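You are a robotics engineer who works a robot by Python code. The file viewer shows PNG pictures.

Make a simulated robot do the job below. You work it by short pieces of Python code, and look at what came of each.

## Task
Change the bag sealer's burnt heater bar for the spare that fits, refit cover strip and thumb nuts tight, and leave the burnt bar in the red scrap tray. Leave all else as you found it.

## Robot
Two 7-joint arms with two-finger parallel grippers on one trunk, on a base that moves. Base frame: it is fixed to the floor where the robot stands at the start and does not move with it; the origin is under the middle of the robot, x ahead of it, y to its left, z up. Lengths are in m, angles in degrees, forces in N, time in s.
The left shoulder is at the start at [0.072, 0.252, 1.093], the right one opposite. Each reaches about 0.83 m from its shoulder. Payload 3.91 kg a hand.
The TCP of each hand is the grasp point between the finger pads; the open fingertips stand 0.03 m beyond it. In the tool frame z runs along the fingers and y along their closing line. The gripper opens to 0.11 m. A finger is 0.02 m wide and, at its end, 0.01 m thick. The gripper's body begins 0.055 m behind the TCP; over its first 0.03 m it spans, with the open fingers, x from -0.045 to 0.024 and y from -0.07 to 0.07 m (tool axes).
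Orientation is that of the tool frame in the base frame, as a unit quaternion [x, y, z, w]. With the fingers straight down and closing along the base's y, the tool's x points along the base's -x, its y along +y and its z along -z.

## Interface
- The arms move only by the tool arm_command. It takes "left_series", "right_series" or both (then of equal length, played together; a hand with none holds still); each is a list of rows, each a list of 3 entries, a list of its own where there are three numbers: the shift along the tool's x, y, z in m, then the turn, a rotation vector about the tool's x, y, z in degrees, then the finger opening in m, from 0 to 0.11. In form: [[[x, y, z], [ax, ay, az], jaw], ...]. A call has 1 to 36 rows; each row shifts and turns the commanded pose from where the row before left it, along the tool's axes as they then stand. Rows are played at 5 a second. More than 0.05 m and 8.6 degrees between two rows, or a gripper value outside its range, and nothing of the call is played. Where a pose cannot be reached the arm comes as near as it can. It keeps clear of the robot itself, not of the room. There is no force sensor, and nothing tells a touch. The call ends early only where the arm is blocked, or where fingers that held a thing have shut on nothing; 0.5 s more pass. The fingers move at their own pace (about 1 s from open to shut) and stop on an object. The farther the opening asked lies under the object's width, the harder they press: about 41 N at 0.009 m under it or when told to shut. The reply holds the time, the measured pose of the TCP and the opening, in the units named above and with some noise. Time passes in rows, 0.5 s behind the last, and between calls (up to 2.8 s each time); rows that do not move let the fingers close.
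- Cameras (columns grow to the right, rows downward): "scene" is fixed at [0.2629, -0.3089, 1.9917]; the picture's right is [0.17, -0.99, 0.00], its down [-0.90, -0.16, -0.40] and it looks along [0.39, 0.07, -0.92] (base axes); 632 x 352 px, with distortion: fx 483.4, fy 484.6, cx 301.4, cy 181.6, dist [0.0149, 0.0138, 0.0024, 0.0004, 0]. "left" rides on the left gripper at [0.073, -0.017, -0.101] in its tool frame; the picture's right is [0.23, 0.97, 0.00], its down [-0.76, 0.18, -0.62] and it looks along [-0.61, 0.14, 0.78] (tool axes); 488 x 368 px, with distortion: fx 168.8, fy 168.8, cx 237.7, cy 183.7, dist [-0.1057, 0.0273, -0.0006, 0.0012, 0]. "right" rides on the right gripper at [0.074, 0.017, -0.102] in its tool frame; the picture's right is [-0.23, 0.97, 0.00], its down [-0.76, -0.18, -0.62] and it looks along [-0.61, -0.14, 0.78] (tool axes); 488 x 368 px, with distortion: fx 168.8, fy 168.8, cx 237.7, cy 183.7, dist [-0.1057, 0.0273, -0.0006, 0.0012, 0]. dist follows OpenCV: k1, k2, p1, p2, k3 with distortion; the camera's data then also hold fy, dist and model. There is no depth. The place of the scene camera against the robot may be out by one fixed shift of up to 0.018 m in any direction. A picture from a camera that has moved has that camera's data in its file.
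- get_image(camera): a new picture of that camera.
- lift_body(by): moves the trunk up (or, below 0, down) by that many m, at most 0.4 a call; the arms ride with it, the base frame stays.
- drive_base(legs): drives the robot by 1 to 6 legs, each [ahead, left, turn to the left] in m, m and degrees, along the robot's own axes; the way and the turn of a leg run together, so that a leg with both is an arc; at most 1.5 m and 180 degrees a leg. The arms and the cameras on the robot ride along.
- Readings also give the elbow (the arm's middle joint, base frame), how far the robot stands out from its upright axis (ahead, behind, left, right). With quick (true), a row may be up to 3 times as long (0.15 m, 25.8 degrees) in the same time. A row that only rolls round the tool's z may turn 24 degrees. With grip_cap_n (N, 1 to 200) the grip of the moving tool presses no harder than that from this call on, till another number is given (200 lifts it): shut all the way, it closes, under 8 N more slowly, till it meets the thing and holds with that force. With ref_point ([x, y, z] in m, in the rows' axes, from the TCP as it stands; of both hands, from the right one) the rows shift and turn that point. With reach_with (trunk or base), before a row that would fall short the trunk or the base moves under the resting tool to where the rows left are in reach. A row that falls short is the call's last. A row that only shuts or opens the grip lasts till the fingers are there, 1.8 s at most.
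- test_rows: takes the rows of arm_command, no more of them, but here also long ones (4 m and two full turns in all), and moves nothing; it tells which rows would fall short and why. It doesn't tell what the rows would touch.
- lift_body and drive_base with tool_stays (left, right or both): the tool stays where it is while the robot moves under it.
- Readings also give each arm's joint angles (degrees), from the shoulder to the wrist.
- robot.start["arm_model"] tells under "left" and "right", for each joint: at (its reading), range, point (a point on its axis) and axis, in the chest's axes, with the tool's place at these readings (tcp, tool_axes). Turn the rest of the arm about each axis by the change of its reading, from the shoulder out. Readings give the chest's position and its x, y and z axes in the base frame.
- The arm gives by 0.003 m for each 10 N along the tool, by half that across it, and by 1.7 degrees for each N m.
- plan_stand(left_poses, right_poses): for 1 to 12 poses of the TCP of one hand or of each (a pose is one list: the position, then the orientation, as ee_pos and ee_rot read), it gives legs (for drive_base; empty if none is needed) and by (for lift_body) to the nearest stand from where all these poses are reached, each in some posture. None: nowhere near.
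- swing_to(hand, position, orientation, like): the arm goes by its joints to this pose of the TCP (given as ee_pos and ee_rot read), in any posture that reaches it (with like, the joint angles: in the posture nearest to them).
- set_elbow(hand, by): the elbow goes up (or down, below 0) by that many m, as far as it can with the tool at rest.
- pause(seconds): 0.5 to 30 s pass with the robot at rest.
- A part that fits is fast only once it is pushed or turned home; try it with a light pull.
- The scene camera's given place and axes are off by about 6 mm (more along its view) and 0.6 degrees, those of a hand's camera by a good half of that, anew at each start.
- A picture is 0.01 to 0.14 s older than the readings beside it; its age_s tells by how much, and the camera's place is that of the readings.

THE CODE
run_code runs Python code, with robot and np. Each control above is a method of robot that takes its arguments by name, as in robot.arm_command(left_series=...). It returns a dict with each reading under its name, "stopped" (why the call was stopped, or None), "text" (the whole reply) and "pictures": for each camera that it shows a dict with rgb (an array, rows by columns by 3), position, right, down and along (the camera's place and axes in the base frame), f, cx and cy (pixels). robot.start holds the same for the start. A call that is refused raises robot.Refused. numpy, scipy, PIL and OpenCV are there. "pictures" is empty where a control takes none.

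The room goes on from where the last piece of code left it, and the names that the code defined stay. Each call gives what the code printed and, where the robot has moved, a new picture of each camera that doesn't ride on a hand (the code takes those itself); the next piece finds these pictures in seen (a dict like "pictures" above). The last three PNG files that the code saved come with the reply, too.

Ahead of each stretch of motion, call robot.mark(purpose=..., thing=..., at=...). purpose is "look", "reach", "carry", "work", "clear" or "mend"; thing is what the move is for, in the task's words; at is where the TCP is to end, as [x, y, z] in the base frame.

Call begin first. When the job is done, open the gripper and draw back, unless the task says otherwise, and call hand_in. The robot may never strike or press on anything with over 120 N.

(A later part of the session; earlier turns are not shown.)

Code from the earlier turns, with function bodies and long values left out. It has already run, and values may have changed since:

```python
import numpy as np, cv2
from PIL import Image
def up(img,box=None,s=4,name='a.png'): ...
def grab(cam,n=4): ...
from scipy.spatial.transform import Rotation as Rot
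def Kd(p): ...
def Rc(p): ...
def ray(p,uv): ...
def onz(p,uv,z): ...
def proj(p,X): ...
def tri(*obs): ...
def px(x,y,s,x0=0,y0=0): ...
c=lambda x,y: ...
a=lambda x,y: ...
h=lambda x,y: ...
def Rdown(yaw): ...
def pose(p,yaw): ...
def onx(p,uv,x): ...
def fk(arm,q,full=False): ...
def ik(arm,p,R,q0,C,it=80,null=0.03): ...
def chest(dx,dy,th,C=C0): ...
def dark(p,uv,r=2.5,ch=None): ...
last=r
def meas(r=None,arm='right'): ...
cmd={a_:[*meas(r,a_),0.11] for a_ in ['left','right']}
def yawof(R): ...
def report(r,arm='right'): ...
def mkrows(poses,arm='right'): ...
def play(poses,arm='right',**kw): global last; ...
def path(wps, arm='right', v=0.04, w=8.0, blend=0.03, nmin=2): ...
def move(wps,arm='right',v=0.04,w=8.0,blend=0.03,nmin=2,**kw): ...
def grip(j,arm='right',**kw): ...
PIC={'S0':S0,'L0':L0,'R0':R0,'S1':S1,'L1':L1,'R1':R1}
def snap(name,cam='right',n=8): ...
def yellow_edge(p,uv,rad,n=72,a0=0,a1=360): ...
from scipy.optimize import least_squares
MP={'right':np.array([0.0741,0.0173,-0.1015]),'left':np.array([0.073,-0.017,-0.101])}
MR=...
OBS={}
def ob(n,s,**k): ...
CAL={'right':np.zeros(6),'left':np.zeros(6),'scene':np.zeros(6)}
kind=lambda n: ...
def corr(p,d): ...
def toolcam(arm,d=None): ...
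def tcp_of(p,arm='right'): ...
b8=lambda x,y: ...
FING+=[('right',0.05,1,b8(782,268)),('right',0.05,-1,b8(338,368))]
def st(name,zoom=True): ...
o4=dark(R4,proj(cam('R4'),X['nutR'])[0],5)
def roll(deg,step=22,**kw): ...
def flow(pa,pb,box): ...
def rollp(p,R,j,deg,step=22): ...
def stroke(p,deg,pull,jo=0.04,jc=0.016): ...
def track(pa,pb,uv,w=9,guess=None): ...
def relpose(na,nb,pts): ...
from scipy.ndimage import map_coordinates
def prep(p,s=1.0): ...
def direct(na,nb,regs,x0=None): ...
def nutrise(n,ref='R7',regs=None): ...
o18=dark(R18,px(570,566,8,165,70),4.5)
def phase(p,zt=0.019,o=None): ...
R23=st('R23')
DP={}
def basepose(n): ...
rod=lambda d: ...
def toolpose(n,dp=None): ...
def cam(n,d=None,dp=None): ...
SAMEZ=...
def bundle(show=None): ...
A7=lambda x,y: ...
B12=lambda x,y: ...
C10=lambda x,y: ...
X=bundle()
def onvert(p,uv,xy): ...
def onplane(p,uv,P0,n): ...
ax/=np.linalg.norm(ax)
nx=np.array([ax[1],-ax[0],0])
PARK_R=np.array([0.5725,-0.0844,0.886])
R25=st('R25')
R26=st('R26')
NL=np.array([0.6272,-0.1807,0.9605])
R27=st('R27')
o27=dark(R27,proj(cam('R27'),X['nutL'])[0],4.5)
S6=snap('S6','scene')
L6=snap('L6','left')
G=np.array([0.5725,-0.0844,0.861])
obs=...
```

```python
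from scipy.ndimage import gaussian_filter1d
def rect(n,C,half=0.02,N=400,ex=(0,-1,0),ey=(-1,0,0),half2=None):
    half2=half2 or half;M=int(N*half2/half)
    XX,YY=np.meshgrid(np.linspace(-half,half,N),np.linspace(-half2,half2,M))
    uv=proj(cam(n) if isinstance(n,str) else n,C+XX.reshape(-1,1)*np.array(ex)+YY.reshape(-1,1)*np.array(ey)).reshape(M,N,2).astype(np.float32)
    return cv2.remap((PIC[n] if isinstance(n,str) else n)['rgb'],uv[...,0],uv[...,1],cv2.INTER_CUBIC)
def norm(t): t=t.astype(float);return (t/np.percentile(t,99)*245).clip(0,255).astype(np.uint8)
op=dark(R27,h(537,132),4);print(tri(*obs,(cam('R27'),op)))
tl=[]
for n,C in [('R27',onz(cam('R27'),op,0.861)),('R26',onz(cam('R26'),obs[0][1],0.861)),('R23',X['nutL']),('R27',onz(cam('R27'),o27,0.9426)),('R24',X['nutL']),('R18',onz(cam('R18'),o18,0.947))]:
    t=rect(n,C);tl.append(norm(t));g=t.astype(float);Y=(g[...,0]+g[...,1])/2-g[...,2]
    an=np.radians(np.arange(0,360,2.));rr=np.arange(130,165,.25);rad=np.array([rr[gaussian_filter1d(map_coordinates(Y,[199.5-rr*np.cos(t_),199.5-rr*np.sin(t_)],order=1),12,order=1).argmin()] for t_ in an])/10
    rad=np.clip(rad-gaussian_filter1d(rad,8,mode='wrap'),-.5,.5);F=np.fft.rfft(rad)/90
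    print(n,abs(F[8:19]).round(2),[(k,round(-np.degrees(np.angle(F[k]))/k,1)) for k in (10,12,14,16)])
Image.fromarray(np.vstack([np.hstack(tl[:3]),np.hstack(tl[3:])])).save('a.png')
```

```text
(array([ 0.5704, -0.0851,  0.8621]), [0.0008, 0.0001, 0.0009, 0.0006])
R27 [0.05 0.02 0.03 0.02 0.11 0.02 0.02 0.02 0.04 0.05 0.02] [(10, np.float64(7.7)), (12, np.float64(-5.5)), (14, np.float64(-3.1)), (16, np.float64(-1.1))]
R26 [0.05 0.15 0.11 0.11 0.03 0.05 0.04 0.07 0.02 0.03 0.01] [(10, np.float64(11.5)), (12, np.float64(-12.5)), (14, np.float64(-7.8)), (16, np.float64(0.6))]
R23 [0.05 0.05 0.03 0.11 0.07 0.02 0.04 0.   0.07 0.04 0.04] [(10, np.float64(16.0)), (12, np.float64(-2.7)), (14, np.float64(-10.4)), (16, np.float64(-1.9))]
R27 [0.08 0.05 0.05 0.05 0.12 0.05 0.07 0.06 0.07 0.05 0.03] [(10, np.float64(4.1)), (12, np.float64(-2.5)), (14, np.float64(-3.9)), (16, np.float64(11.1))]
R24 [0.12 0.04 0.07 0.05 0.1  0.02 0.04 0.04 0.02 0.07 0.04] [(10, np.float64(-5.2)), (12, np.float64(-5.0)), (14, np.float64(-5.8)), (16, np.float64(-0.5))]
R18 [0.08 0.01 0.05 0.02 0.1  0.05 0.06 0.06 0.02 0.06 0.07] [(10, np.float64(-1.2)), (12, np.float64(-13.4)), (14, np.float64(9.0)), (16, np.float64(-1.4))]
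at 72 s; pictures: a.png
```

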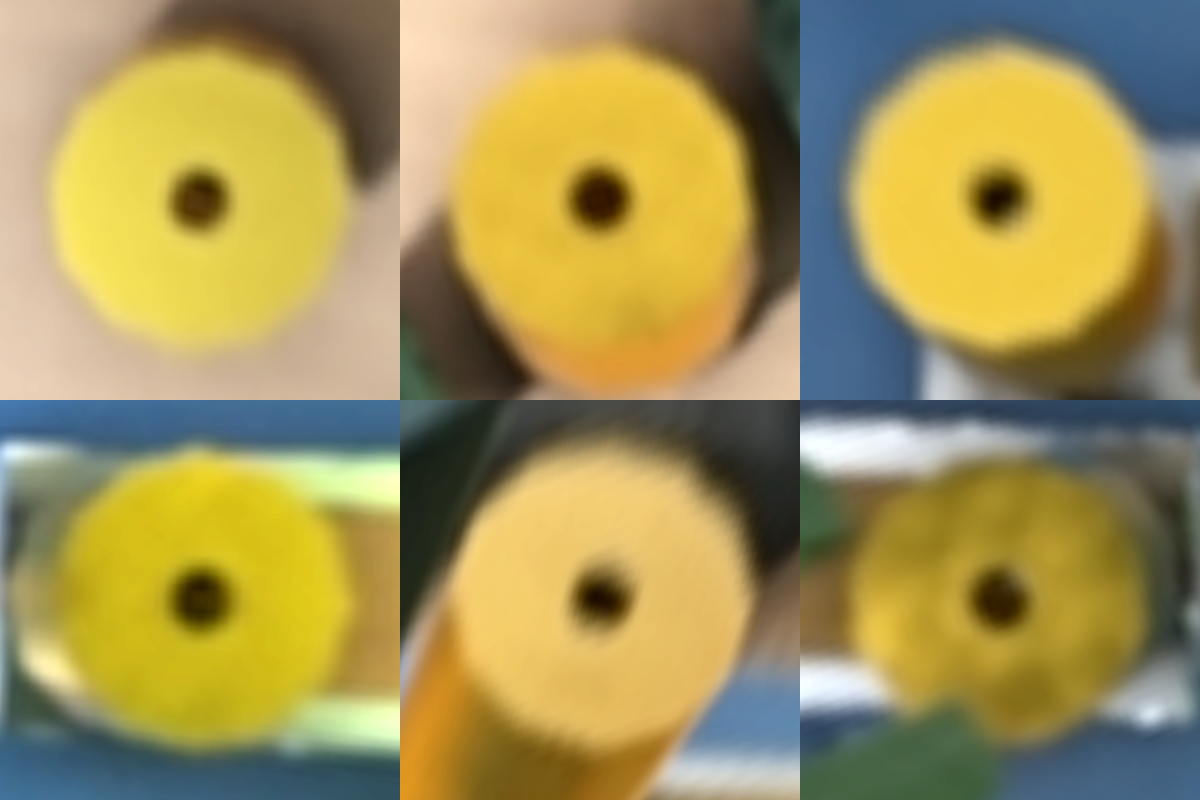

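```python
cmd['right'][0]=cmd['right'][0]+[0,-0.0004,0.0002]
NL=np.array([0.627,-0.1807,0.9608])
move([(NL,-77.5,0.042)],v=0.012)
R28=st('R28');print(dark(R28,o4,5))
robot.mark(purpose='work',thing='left thumb nut',at=NL.tolist())
R=cmd['right'][1]
play([(NL,R,0.016)]+rollp(NL,R,0.016,217.5))
R29=st('R29');print(dark(R29,o4,5));up(R29['rgb'],None,3,'a.png');print([l for l in last['text'].split('\n') if 'allow' in l])
```

```text
t 73.6 stopped None pos [ 0.6279 -0.1804  0.9624] yaw -77.50 err mm [0.9 0.3 1.6] rot err [0.16 0.02 0.  ] gap 0.0429 q [-16.4, 127.2, 48.0, 120.4, 109.4, -73.6, 143.0] chest [0.2029, 0.0228, 1.1013]
R28 tcp [ 0.6267 -0.1807  0.9605] err mm [-0.34 -0.   -0.31] rot [ 0.16 -0.05 -0.07]
(np.float64(236.74897182025896), np.float64(166.66283320639755))
t 76.6 stopped None pos [ 0.6278 -0.1802  0.9629] yaw 140.23 err mm [0.8 0.5 2.1] rot err [-0.15 -0.07  0.23] gap 0.027 q [-29.5, 122.5, 64.6, 120.4, 103.9, -82.9, -71.7] chest [0.2032, 0.0218, 1.1024]
R29 tcp [ 0.6262 -0.1806  0.9615] err mm [-0.82  0.12  0.66] rot [-0.16 -0.1   0.23]
(np.float64(236.81264381157874), np.float64(166.80017615851537))
["right joints allow a turn about the tool's z of: [260.0, -100.0]"]
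at 77 s; pictures: scene, a.png
```

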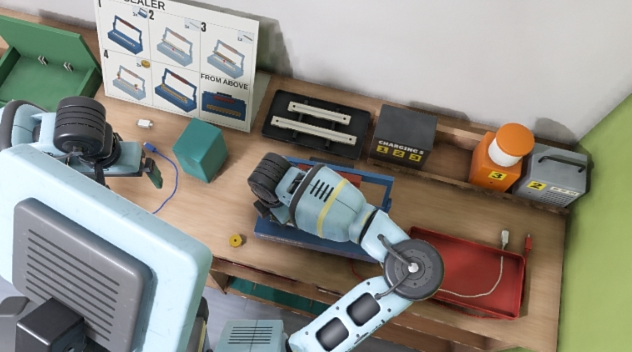

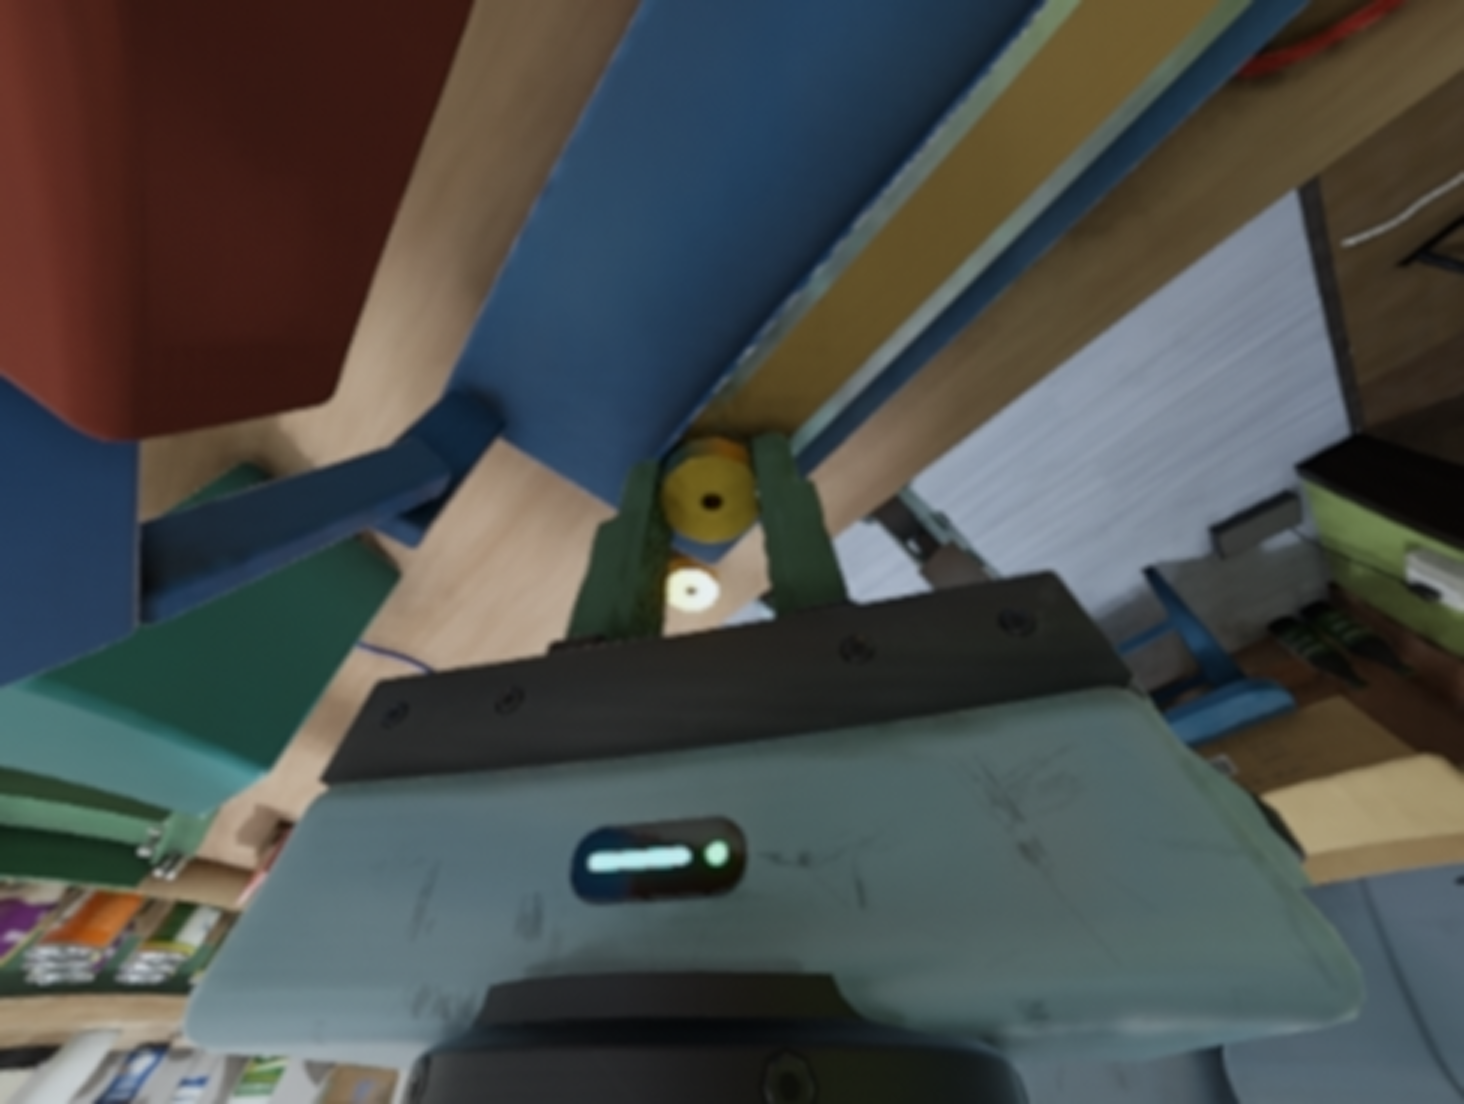

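```python
regs29=[([(440,10),(500,10),(350,420),(100,460),(100,420),(310,380)],1.028),([(610,10),(670,10),(480,380),(430,370)],.899),([(490,420),(620,490),(600,520),(480,450)],.899),([(660,555),(725,555),(725,620),(660,620)],.861),([(920,470),(1300,160),(1450,150),(1450,420),(1290,440)],0.),([(1290,440),(1450,480),(1450,700),(1200,560)],.3),([(1250,10),(1400,10),(830,490),(800,460)],.895),([(160,500),(400,420),(440,490),(160,630)],.98),([(30,690),(400,550),(270,790),(200,820)],.93)]
def stroke(p,deg,pull,jo=0.04,jc=0.016,back=None):
    R=cmd['right'][1];j=cmd['right'][2]
    A=([(p,R,j)] if np.linalg.norm(p-cmd['right'][0])>1e-5 else [])+[(p,R,jo)]+rollp(p,R,jo,-deg if back is None else back);R=A[-1][1];p2=p+[0,0,pull]
    return play(A+[(p,R,jc)]+([(p2,R,jc)] if pull else [])+rollp(p2,R,jc,deg))
h0=0
for k in range(5):
    stroke(NL+[0,0,0.0006*(k+1)],240,0.003)
    n='R%d'%(30+k);p=st(n);d=nutrise(n,'R29',regs29);print(dark(p,o4,5),d)
    up(p['rgb'],(165,110,330,220),8,'a.png')
    if not 0.2<d[1]-h0<1.5:break
    h0=d[1]
```

```text
t 83.4 stopped None pos [ 0.6269 -0.1811  0.9622] yaw 140.12 err mm [-0.1 -0.4 -2.2] rot err [-0.11  0.04  0.12] gap 0.0289 q [-29.1, 122.5, 64.4, 120.3, 104.3, -83.0, -71.7] chest [0.2036, 0.0218, 1.102]
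R30 tcp [ 0.6271 -0.1802  0.9623] err mm [ 0.07  0.53 -2.13] rot [-0.18  0.08  0.04]
(np.float64(236.88593883822864), np.float64(166.6191747695098)) (np.float64(1.28), np.float64(0.73), 0.027)
t 90.2 stopped None pos [ 0.627  -0.1812  0.9624] yaw 140.27 err mm [ 0.  -0.5 -2.6] rot err [-0.18  0.19  0.27] gap 0.0283 q [-29.6, 122.4, 65.1, 120.3, 104.2, -83.4, -71.8] chest [0.2036, 0.0218, 1.102]
R31 tcp [ 0.6288 -0.1808  0.9635] err mm [ 1.75 -0.06 -1.54] rot [-0.21  0.24  0.08]
(np.float64(236.86474160173046), np.float64(166.9642959526726)) (np.float64(1.42), np.float64(1.32), 0.027)
t 96.9 stopped None pos [ 0.6267 -0.181   0.9625] yaw 140.27 err mm [-0.3 -0.3 -3.1] rot err [-0.07  0.15  0.27] gap 0.0272 q [-31.1, 122.0, 67.0, 120.4, 103.7, -84.2, -71.5] chest [0.2037, 0.0217, 1.1021]
R32 tcp [ 0.6284 -0.1806  0.9636] err mm [ 1.41  0.1  -1.97] rot [-0.11  0.19  0.1 ]
(np.float64(236.75405853545675), np.float64(166.9076466278487)) (np.float64(1.57), np.float64(1.9), 0.026)
t 103.8 stopped None pos [ 0.6267 -0.1805  0.9648] yaw 140.12 err mm [-0.3  0.2 -1.4] rot err [-0.   -0.    0.12] gap 0.0286 q [-30.8, 122.0, 66.8, 120.4, 103.8, -84.1, -71.5] chest [0.2038, 0.0221, 1.1013]
R33 tcp [ 0.6268 -0.1803  0.9642] err mm [-0.23  0.43 -2.  ] rot [-0.01  0.13  0.05]
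(np.float64(236.73004691801628), np.float64(167.16753480076)) (np.float64(2.07), np.float64(2.72), 0.03)
t 110.6 stopped None pos [ 0.6269 -0.1821  0.9647] yaw 140.23 err mm [-0.1 -1.4 -2.1] rot err [-0.07  0.15  0.23] gap 0.0286 q [-30.1, 122.2, 66.0, 120.3, 104.1, -83.8, -71.8] chest [0.2037, 0.0221, 1.1016]
R34 tcp [ 0.6271 -0.1809  0.9631] err mm [ 0.05 -0.23 -3.67] rot [-0.01  0.17  0.  ]
(np.float64(236.82994454713494), np.float64(167.45405334037497)) (np.float64(2.69), np.float64(3.28), 0.031)
at 111 s; pictures: scene, a.png
```

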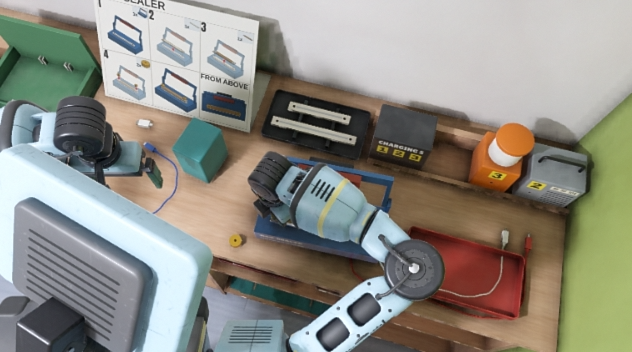

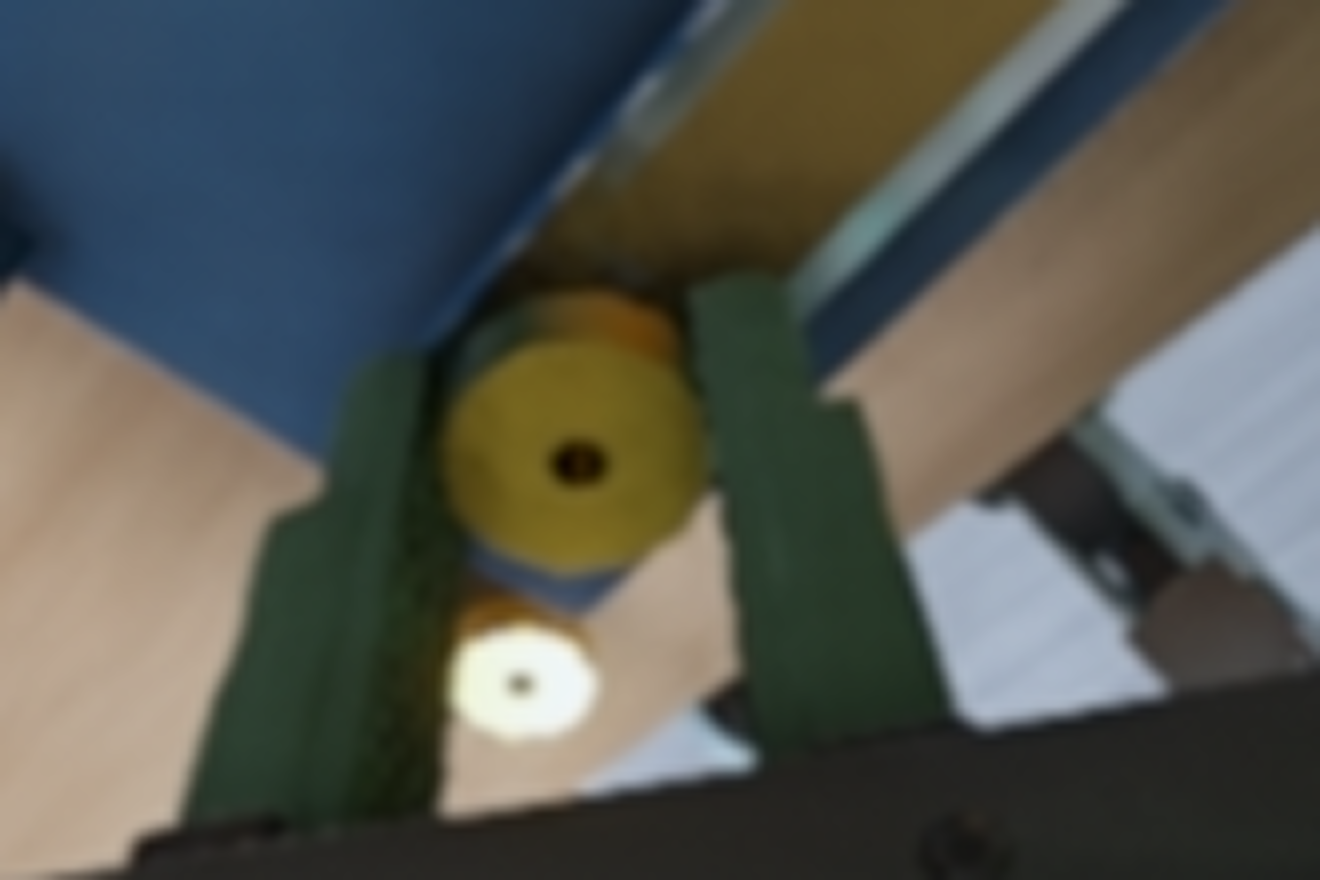

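```python
stroke(NL+[0,0,0.0032],185,0.0045,back=-232)
R35=st('R35');print(dark(R35,o4,5));up(R35['rgb'],(165,110,330,220),8,'a.png')
L7=snap('L7','left');up(L7['rgb'],(40,30,160,120),10,'b.png')
```

```text
t 117.0 stopped None pos [ 0.6271 -0.1798  0.9683] yaw 92.84 err mm [ 0.1  0.9 -0.2] rot err [-0.   -0.   -0.16] gap 0.0269 q [-27.9, 122.6, 64.2, 120.2, 105.1, -83.2, -24.7] chest [0.2036, 0.0222, 1.1012]
R35 tcp [ 0.6269 -0.1811  0.968 ] err mm [-0.13 -0.41 -0.54] rot [-0.02  0.02 -0.31]
(np.float64(236.83447879136517), np.float64(167.61742710950983))
at 117 s; pictures: scene, a.png, b.png
```

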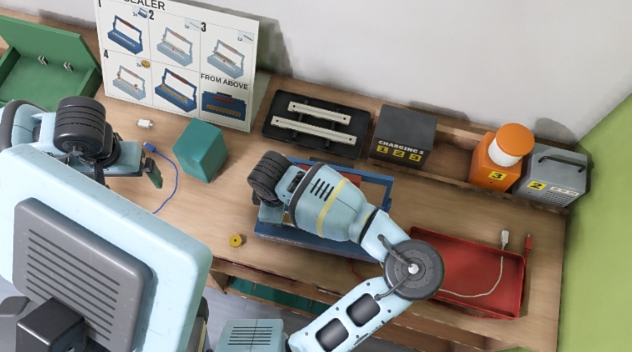

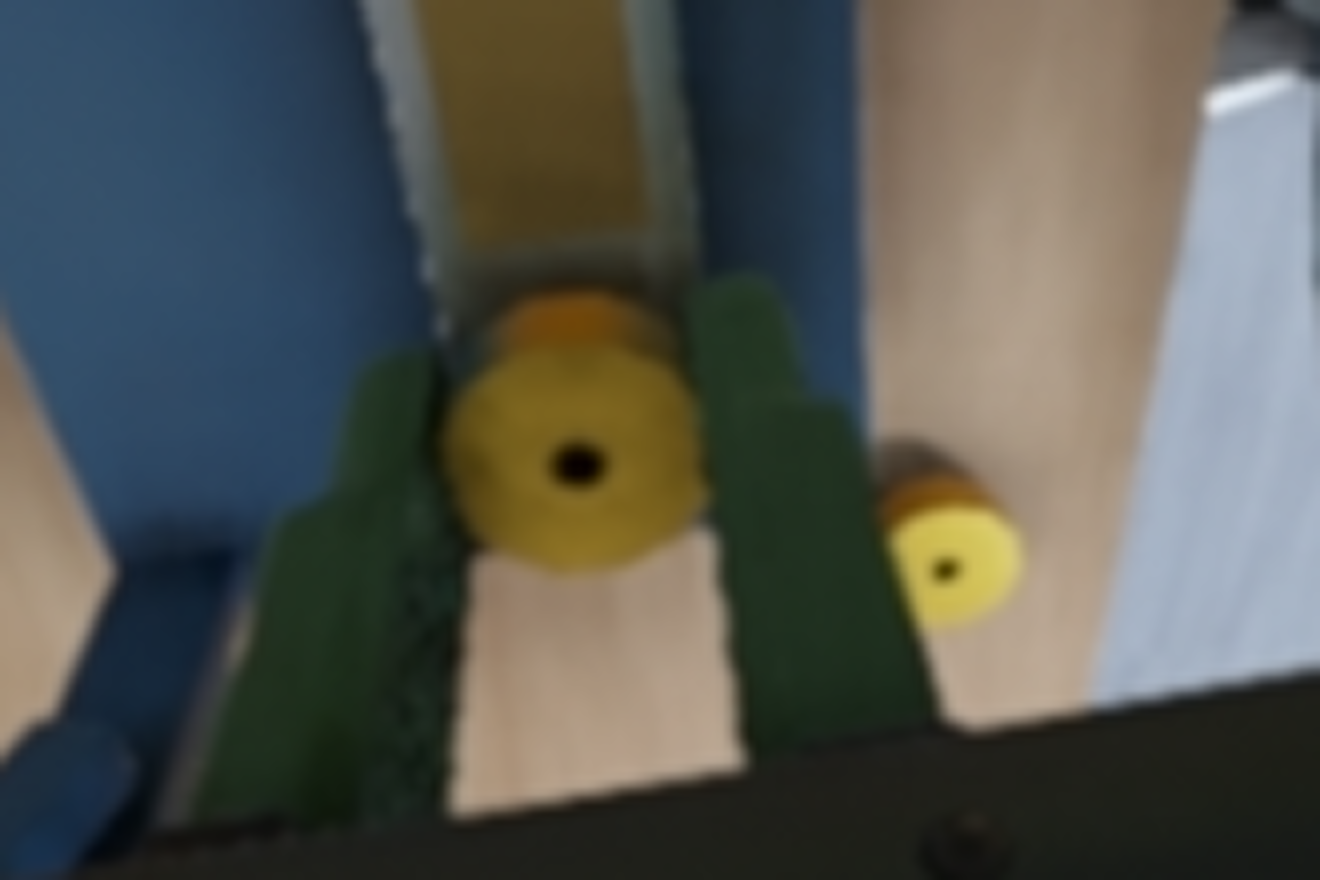

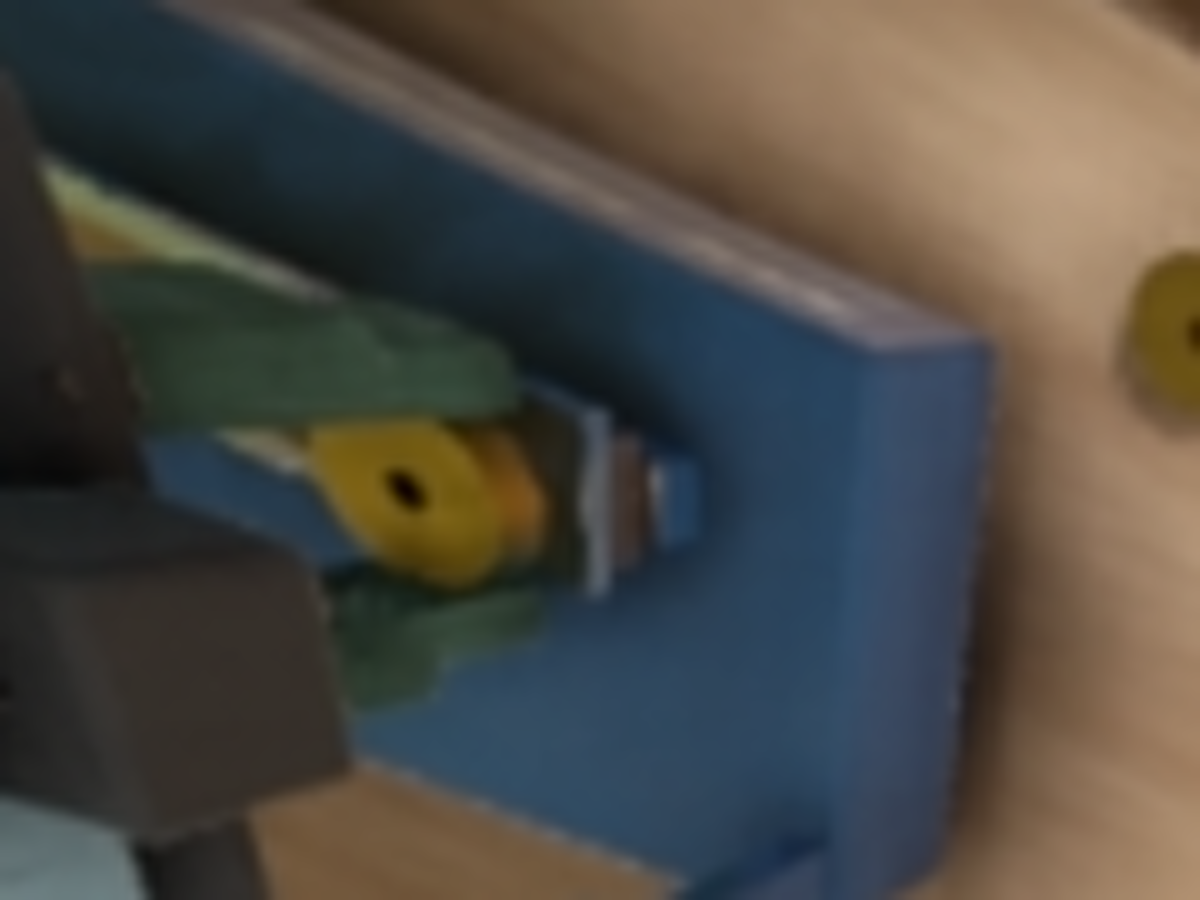

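```python
move([(NL+[0,0,0.0145],118,None)])
R36=st('R36');o=dark(R36,o4,5);print(o)
if basepose('R36')[0][2]>cmd['right'][0][2]-0.002 and o[1]>165.5:
    move([(NL+[0,0,0.024],134,None)])
    R37=st('R37');print(dark(R37,o4,5));up(R37['rgb'],(165,110,330,220),8,'a.png')
L8=snap('L8','left');up(L8['rgb'],(40,30,160,120),10,'b.png')
```

```text
t 118.3 stopped None pos [ 0.6259 -0.1794  0.9753] yaw 117.90 err mm [-1.1  1.3  0. ] rot err [-0.04  0.16 -0.1 ] gap 0.0269 q [-29.4, 122.2, 67.2, 119.9, 105.3, -85.3, -49.7] chest [0.2036, 0.0221, 1.1013]
R36 tcp [ 0.627  -0.1813  0.9752] err mm [-0.05 -0.56 -0.1 ] rot [-0.04  0.15 -0.17]
(np.float64(236.80167350219494), np.float64(167.6180073232896))
t 119.4 stopped None pos [ 0.6279 -0.1803  0.9844] yaw 133.95 err mm [ 0.9  0.4 -0.4] rot err [-0.04 -0.11 -0.05] gap 0.0269 q [-28.8, 122.2, 68.0, 119.5, 106.2, -86.4, -66.0] chest [0.2036, 0.0222, 1.1013]
R37 tcp [ 0.6267 -0.1804  0.9841] err mm [-0.32  0.35 -0.71] rot [-0.09 -0.01  0.01]
(np.float64(236.80892832764508), np.float64(167.6096928327645))
at 119 s; pictures: scene, a.png, b.png
```

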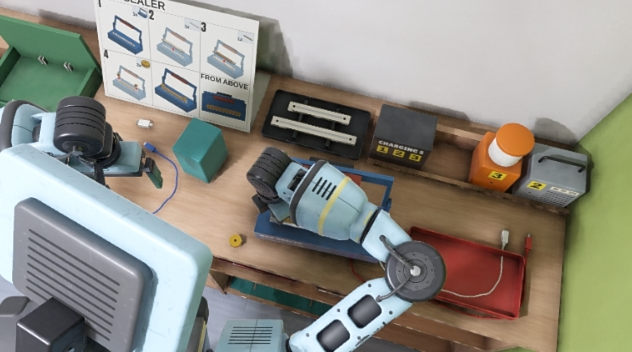

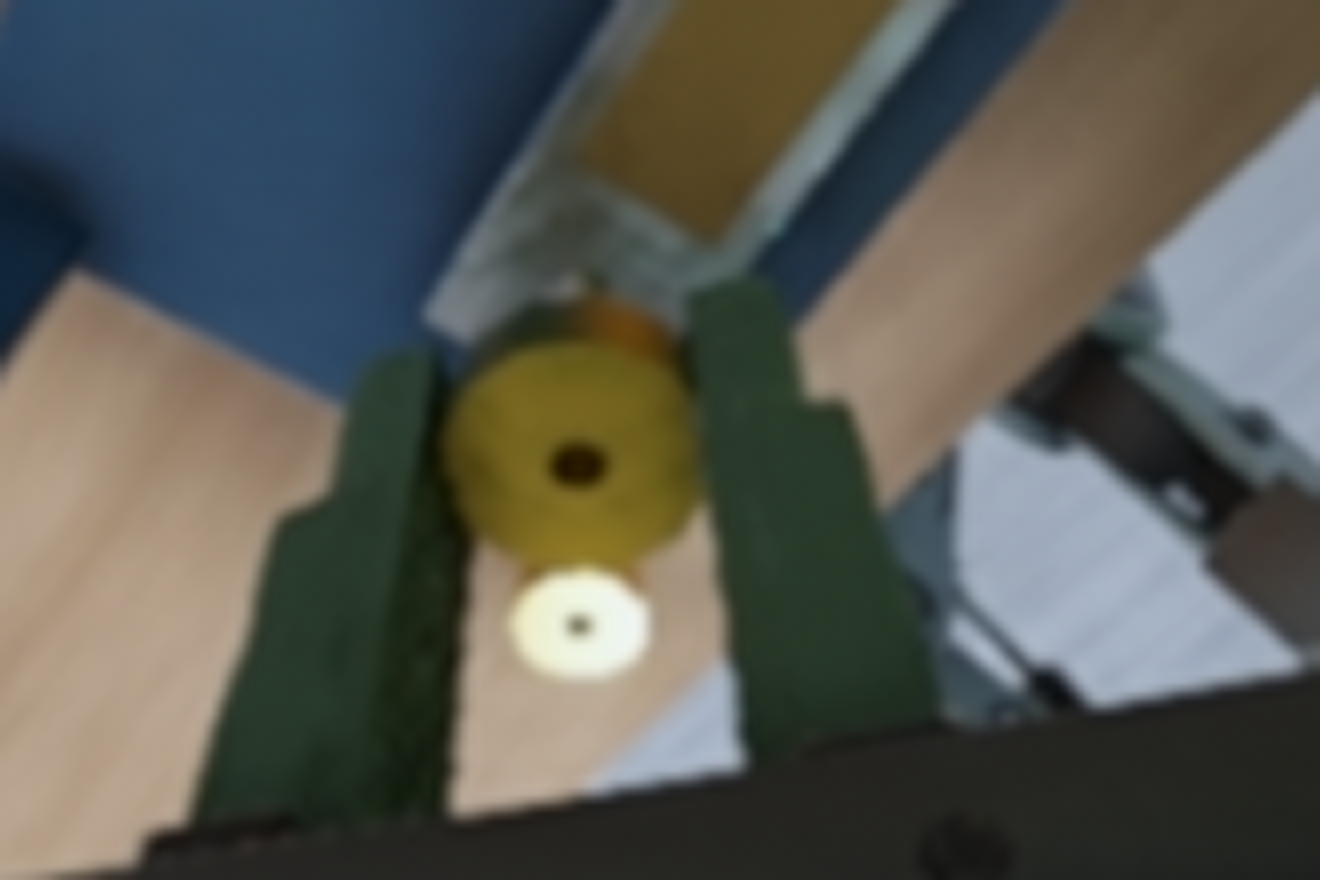

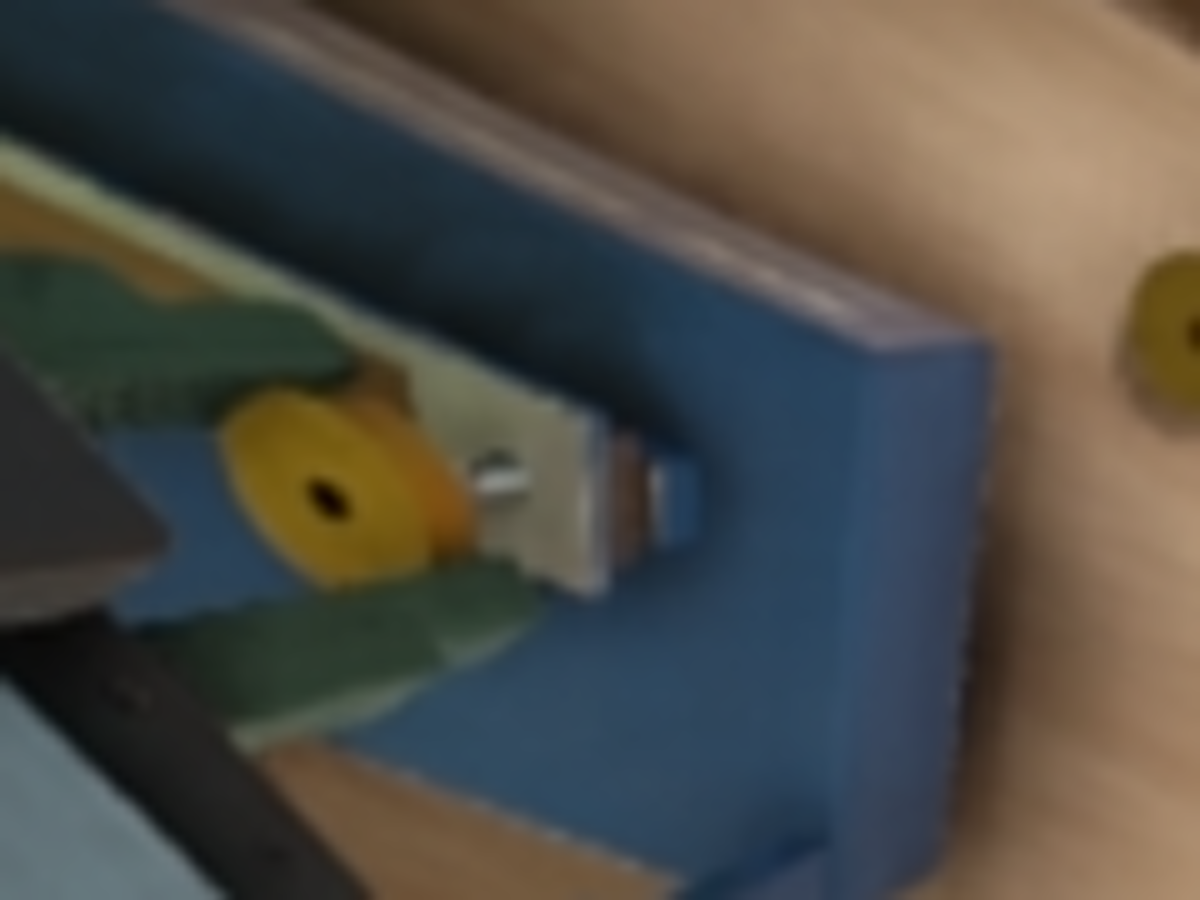

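```python
PARK_L=np.array([0.616,-0.075,0.8795])
robot.mark(purpose='carry',thing='left thumb nut',at=PARK_L.tolist())
move([([0.622,-0.16,0.988],120,None),([0.616,-0.08,0.975],75,None),(PARK_L+[0,0,0.02],55,None)],blend=0.025)
move([(PARK_L,55,None)],v=0.01)
R38=st('R38');print(dark(R38,o4,5))
robot.mark(purpose='clear',thing='left thumb nut',at=(PARK_L+[0,0,0.06]).tolist())
grip(0.046)
R39=st('R39');print(dark(R39,o4,5));up(R39['rgb'],(165,110,330,220),8,'a.png');up(R39['rgb'],None,3,'b.png')
```

```text
t 122.3 stopped None pos [ 0.6156 -0.0747  0.8991] yaw 54.92 err mm [-0.4  0.3 -0.4] rot err [ 0.16 -0.31 -0.08] gap 0.0269 q [-36.4, 141.8, 61.4, 118.1, 100.1, -69.8, 28.6] chest [0.2035, 0.0221, 1.1016]
t 123.3 stopped None pos [ 0.614  -0.0757  0.8798] yaw 55.03 err mm [-2.  -0.7  0.3] rot err [ 0.05 -0.1   0.03] gap 0.0269 q [-38.1, 142.3, 59.9, 118.1, 97.9, -67.9, 29.4] chest [0.2035, 0.0221, 1.1016]
R38 tcp [ 0.6141 -0.0743  0.8802] err mm [-1.86  0.69  0.7 ] rot [ 0.1  -0.11  0.04]
(np.float64(236.8233162023262), np.float64(167.64170949418448))
t 123.8 stopped None pos [ 0.6158 -0.0754  0.8798] yaw 54.92 err mm [-0.2 -0.4  0.3] rot err [-0.05 -0.15 -0.08] gap 0.0458 q [-38.1, 142.4, 59.9, 118.0, 97.9, -67.9, 29.2] chest [0.2035, 0.0222, 1.1016]
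R39 tcp [ 0.616  -0.0754  0.8797] err mm [ 0.02 -0.44  0.18] rot [ 0.07 -0.12 -0.03]
(np.float64(237.05908690976634), np.float64(166.96488415289863))
at 124 s; pictures: scene, a.png, b.png
```

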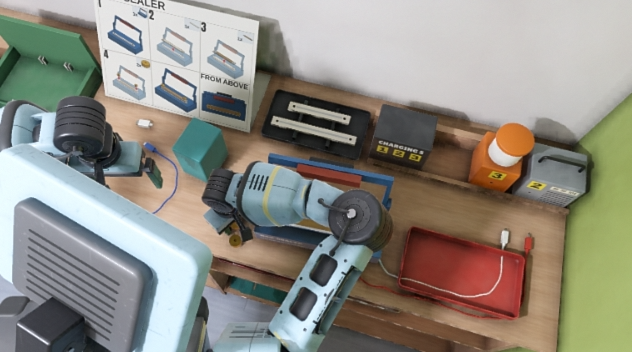

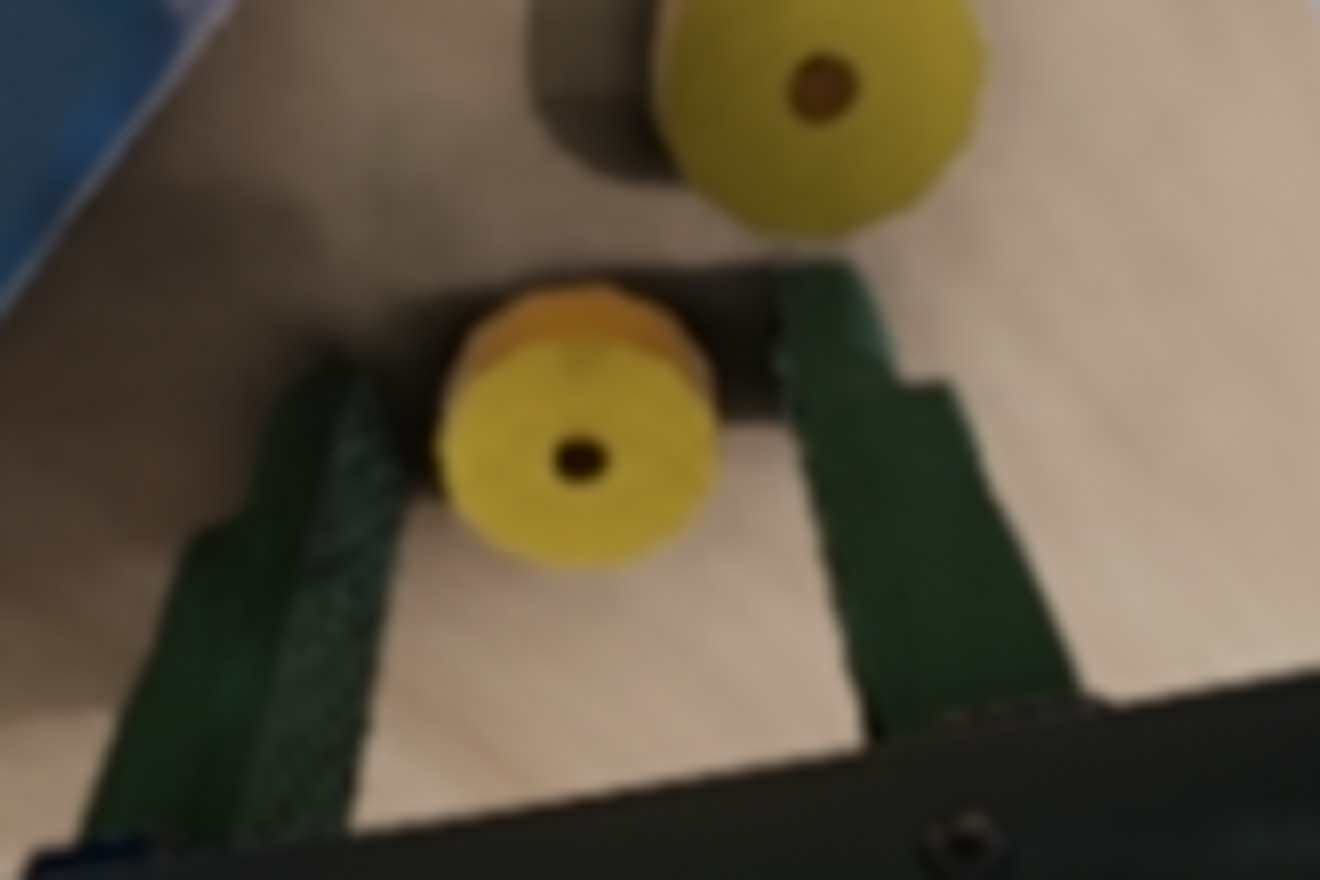

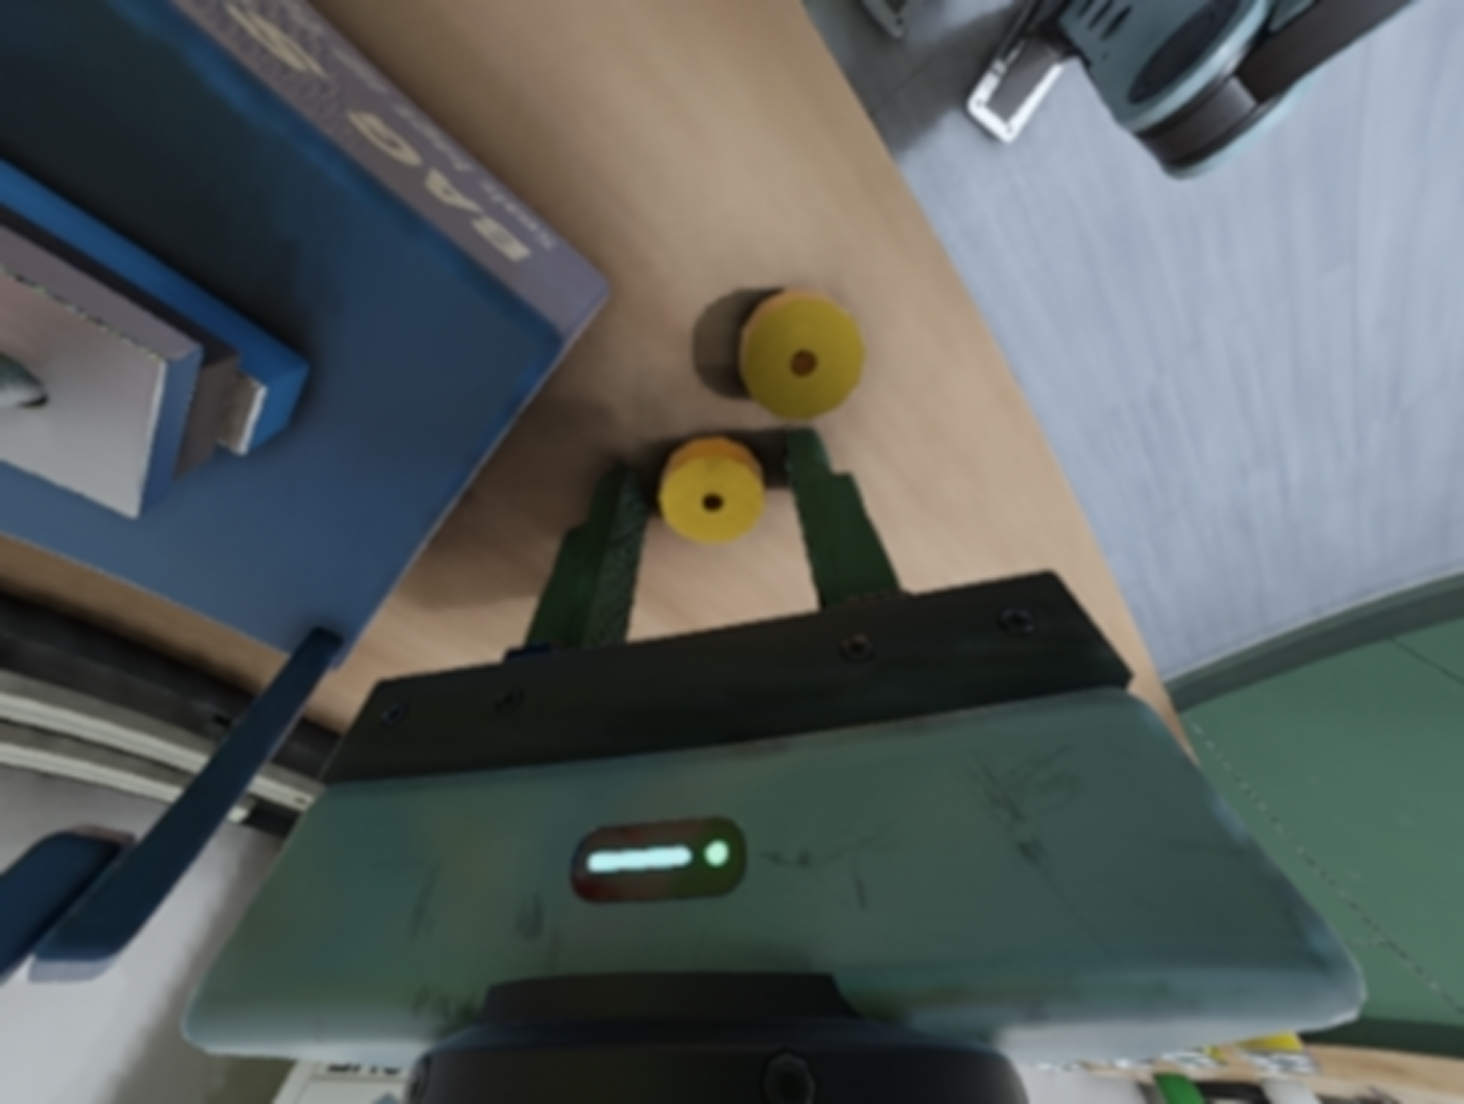

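```python
up(R39['rgb'],(0,80,120,190),10,'b.png')
print(proj(toolcam('right'),[[0.1,0,0.024],[0.09,0,0.024],[0.085,0,0.024],[0.08,0,0.024],[0.085,0,0.04],[0.099,0,0.024]]))
SR=X['nutR'].copy();SL=X['nutL'].copy();YAW=87.97
GS=SR+0.083*ax;GS[2]=0.9505;print(GS)
robot.mark(purpose='reach',thing='cover strip',at=GS.tolist())
move([([0.616,-0.08,0.985],60,0.048),(GS+[0,0.04,0.036],85,0.048),(GS+[0,0,0.018],YAW,0.048)],blend=0.03)
R40=st('R40');up(R40['rgb'],None,3,'a.png');L9=snap('L9','left');S9=snap('S9','scene')
up(R40['rgb'],(190,0,290,80),12,'c.png')
```

```text
[[196.8881  21.3936]
 [202.5819  41.7014]
 [205.2151  51.0683]
 [207.7321  60.0129]
 [208.8231  51.7157]
 [197.488   23.5377]]
[ 0.623  -0.2978  0.9505]
t 126.3 stopped None pos [ 0.6235 -0.2982  0.9691] yaw 88.06 err mm [ 0.5 -0.4  0.6] rot err [0.01 0.32 0.09] gap 0.0458 q [-22.9, 103.7, 60.7, 119.7, 100.6, -91.8, -36.5] chest [0.204, 0.0226, 1.1037]
R40 tcp [ 0.6233 -0.2975  0.9691] err mm [0.25 0.34 0.64] rot [ 0.11  0.28 -0.13]
at 126 s; pictures: scene, b.png, a.png, c.png
```

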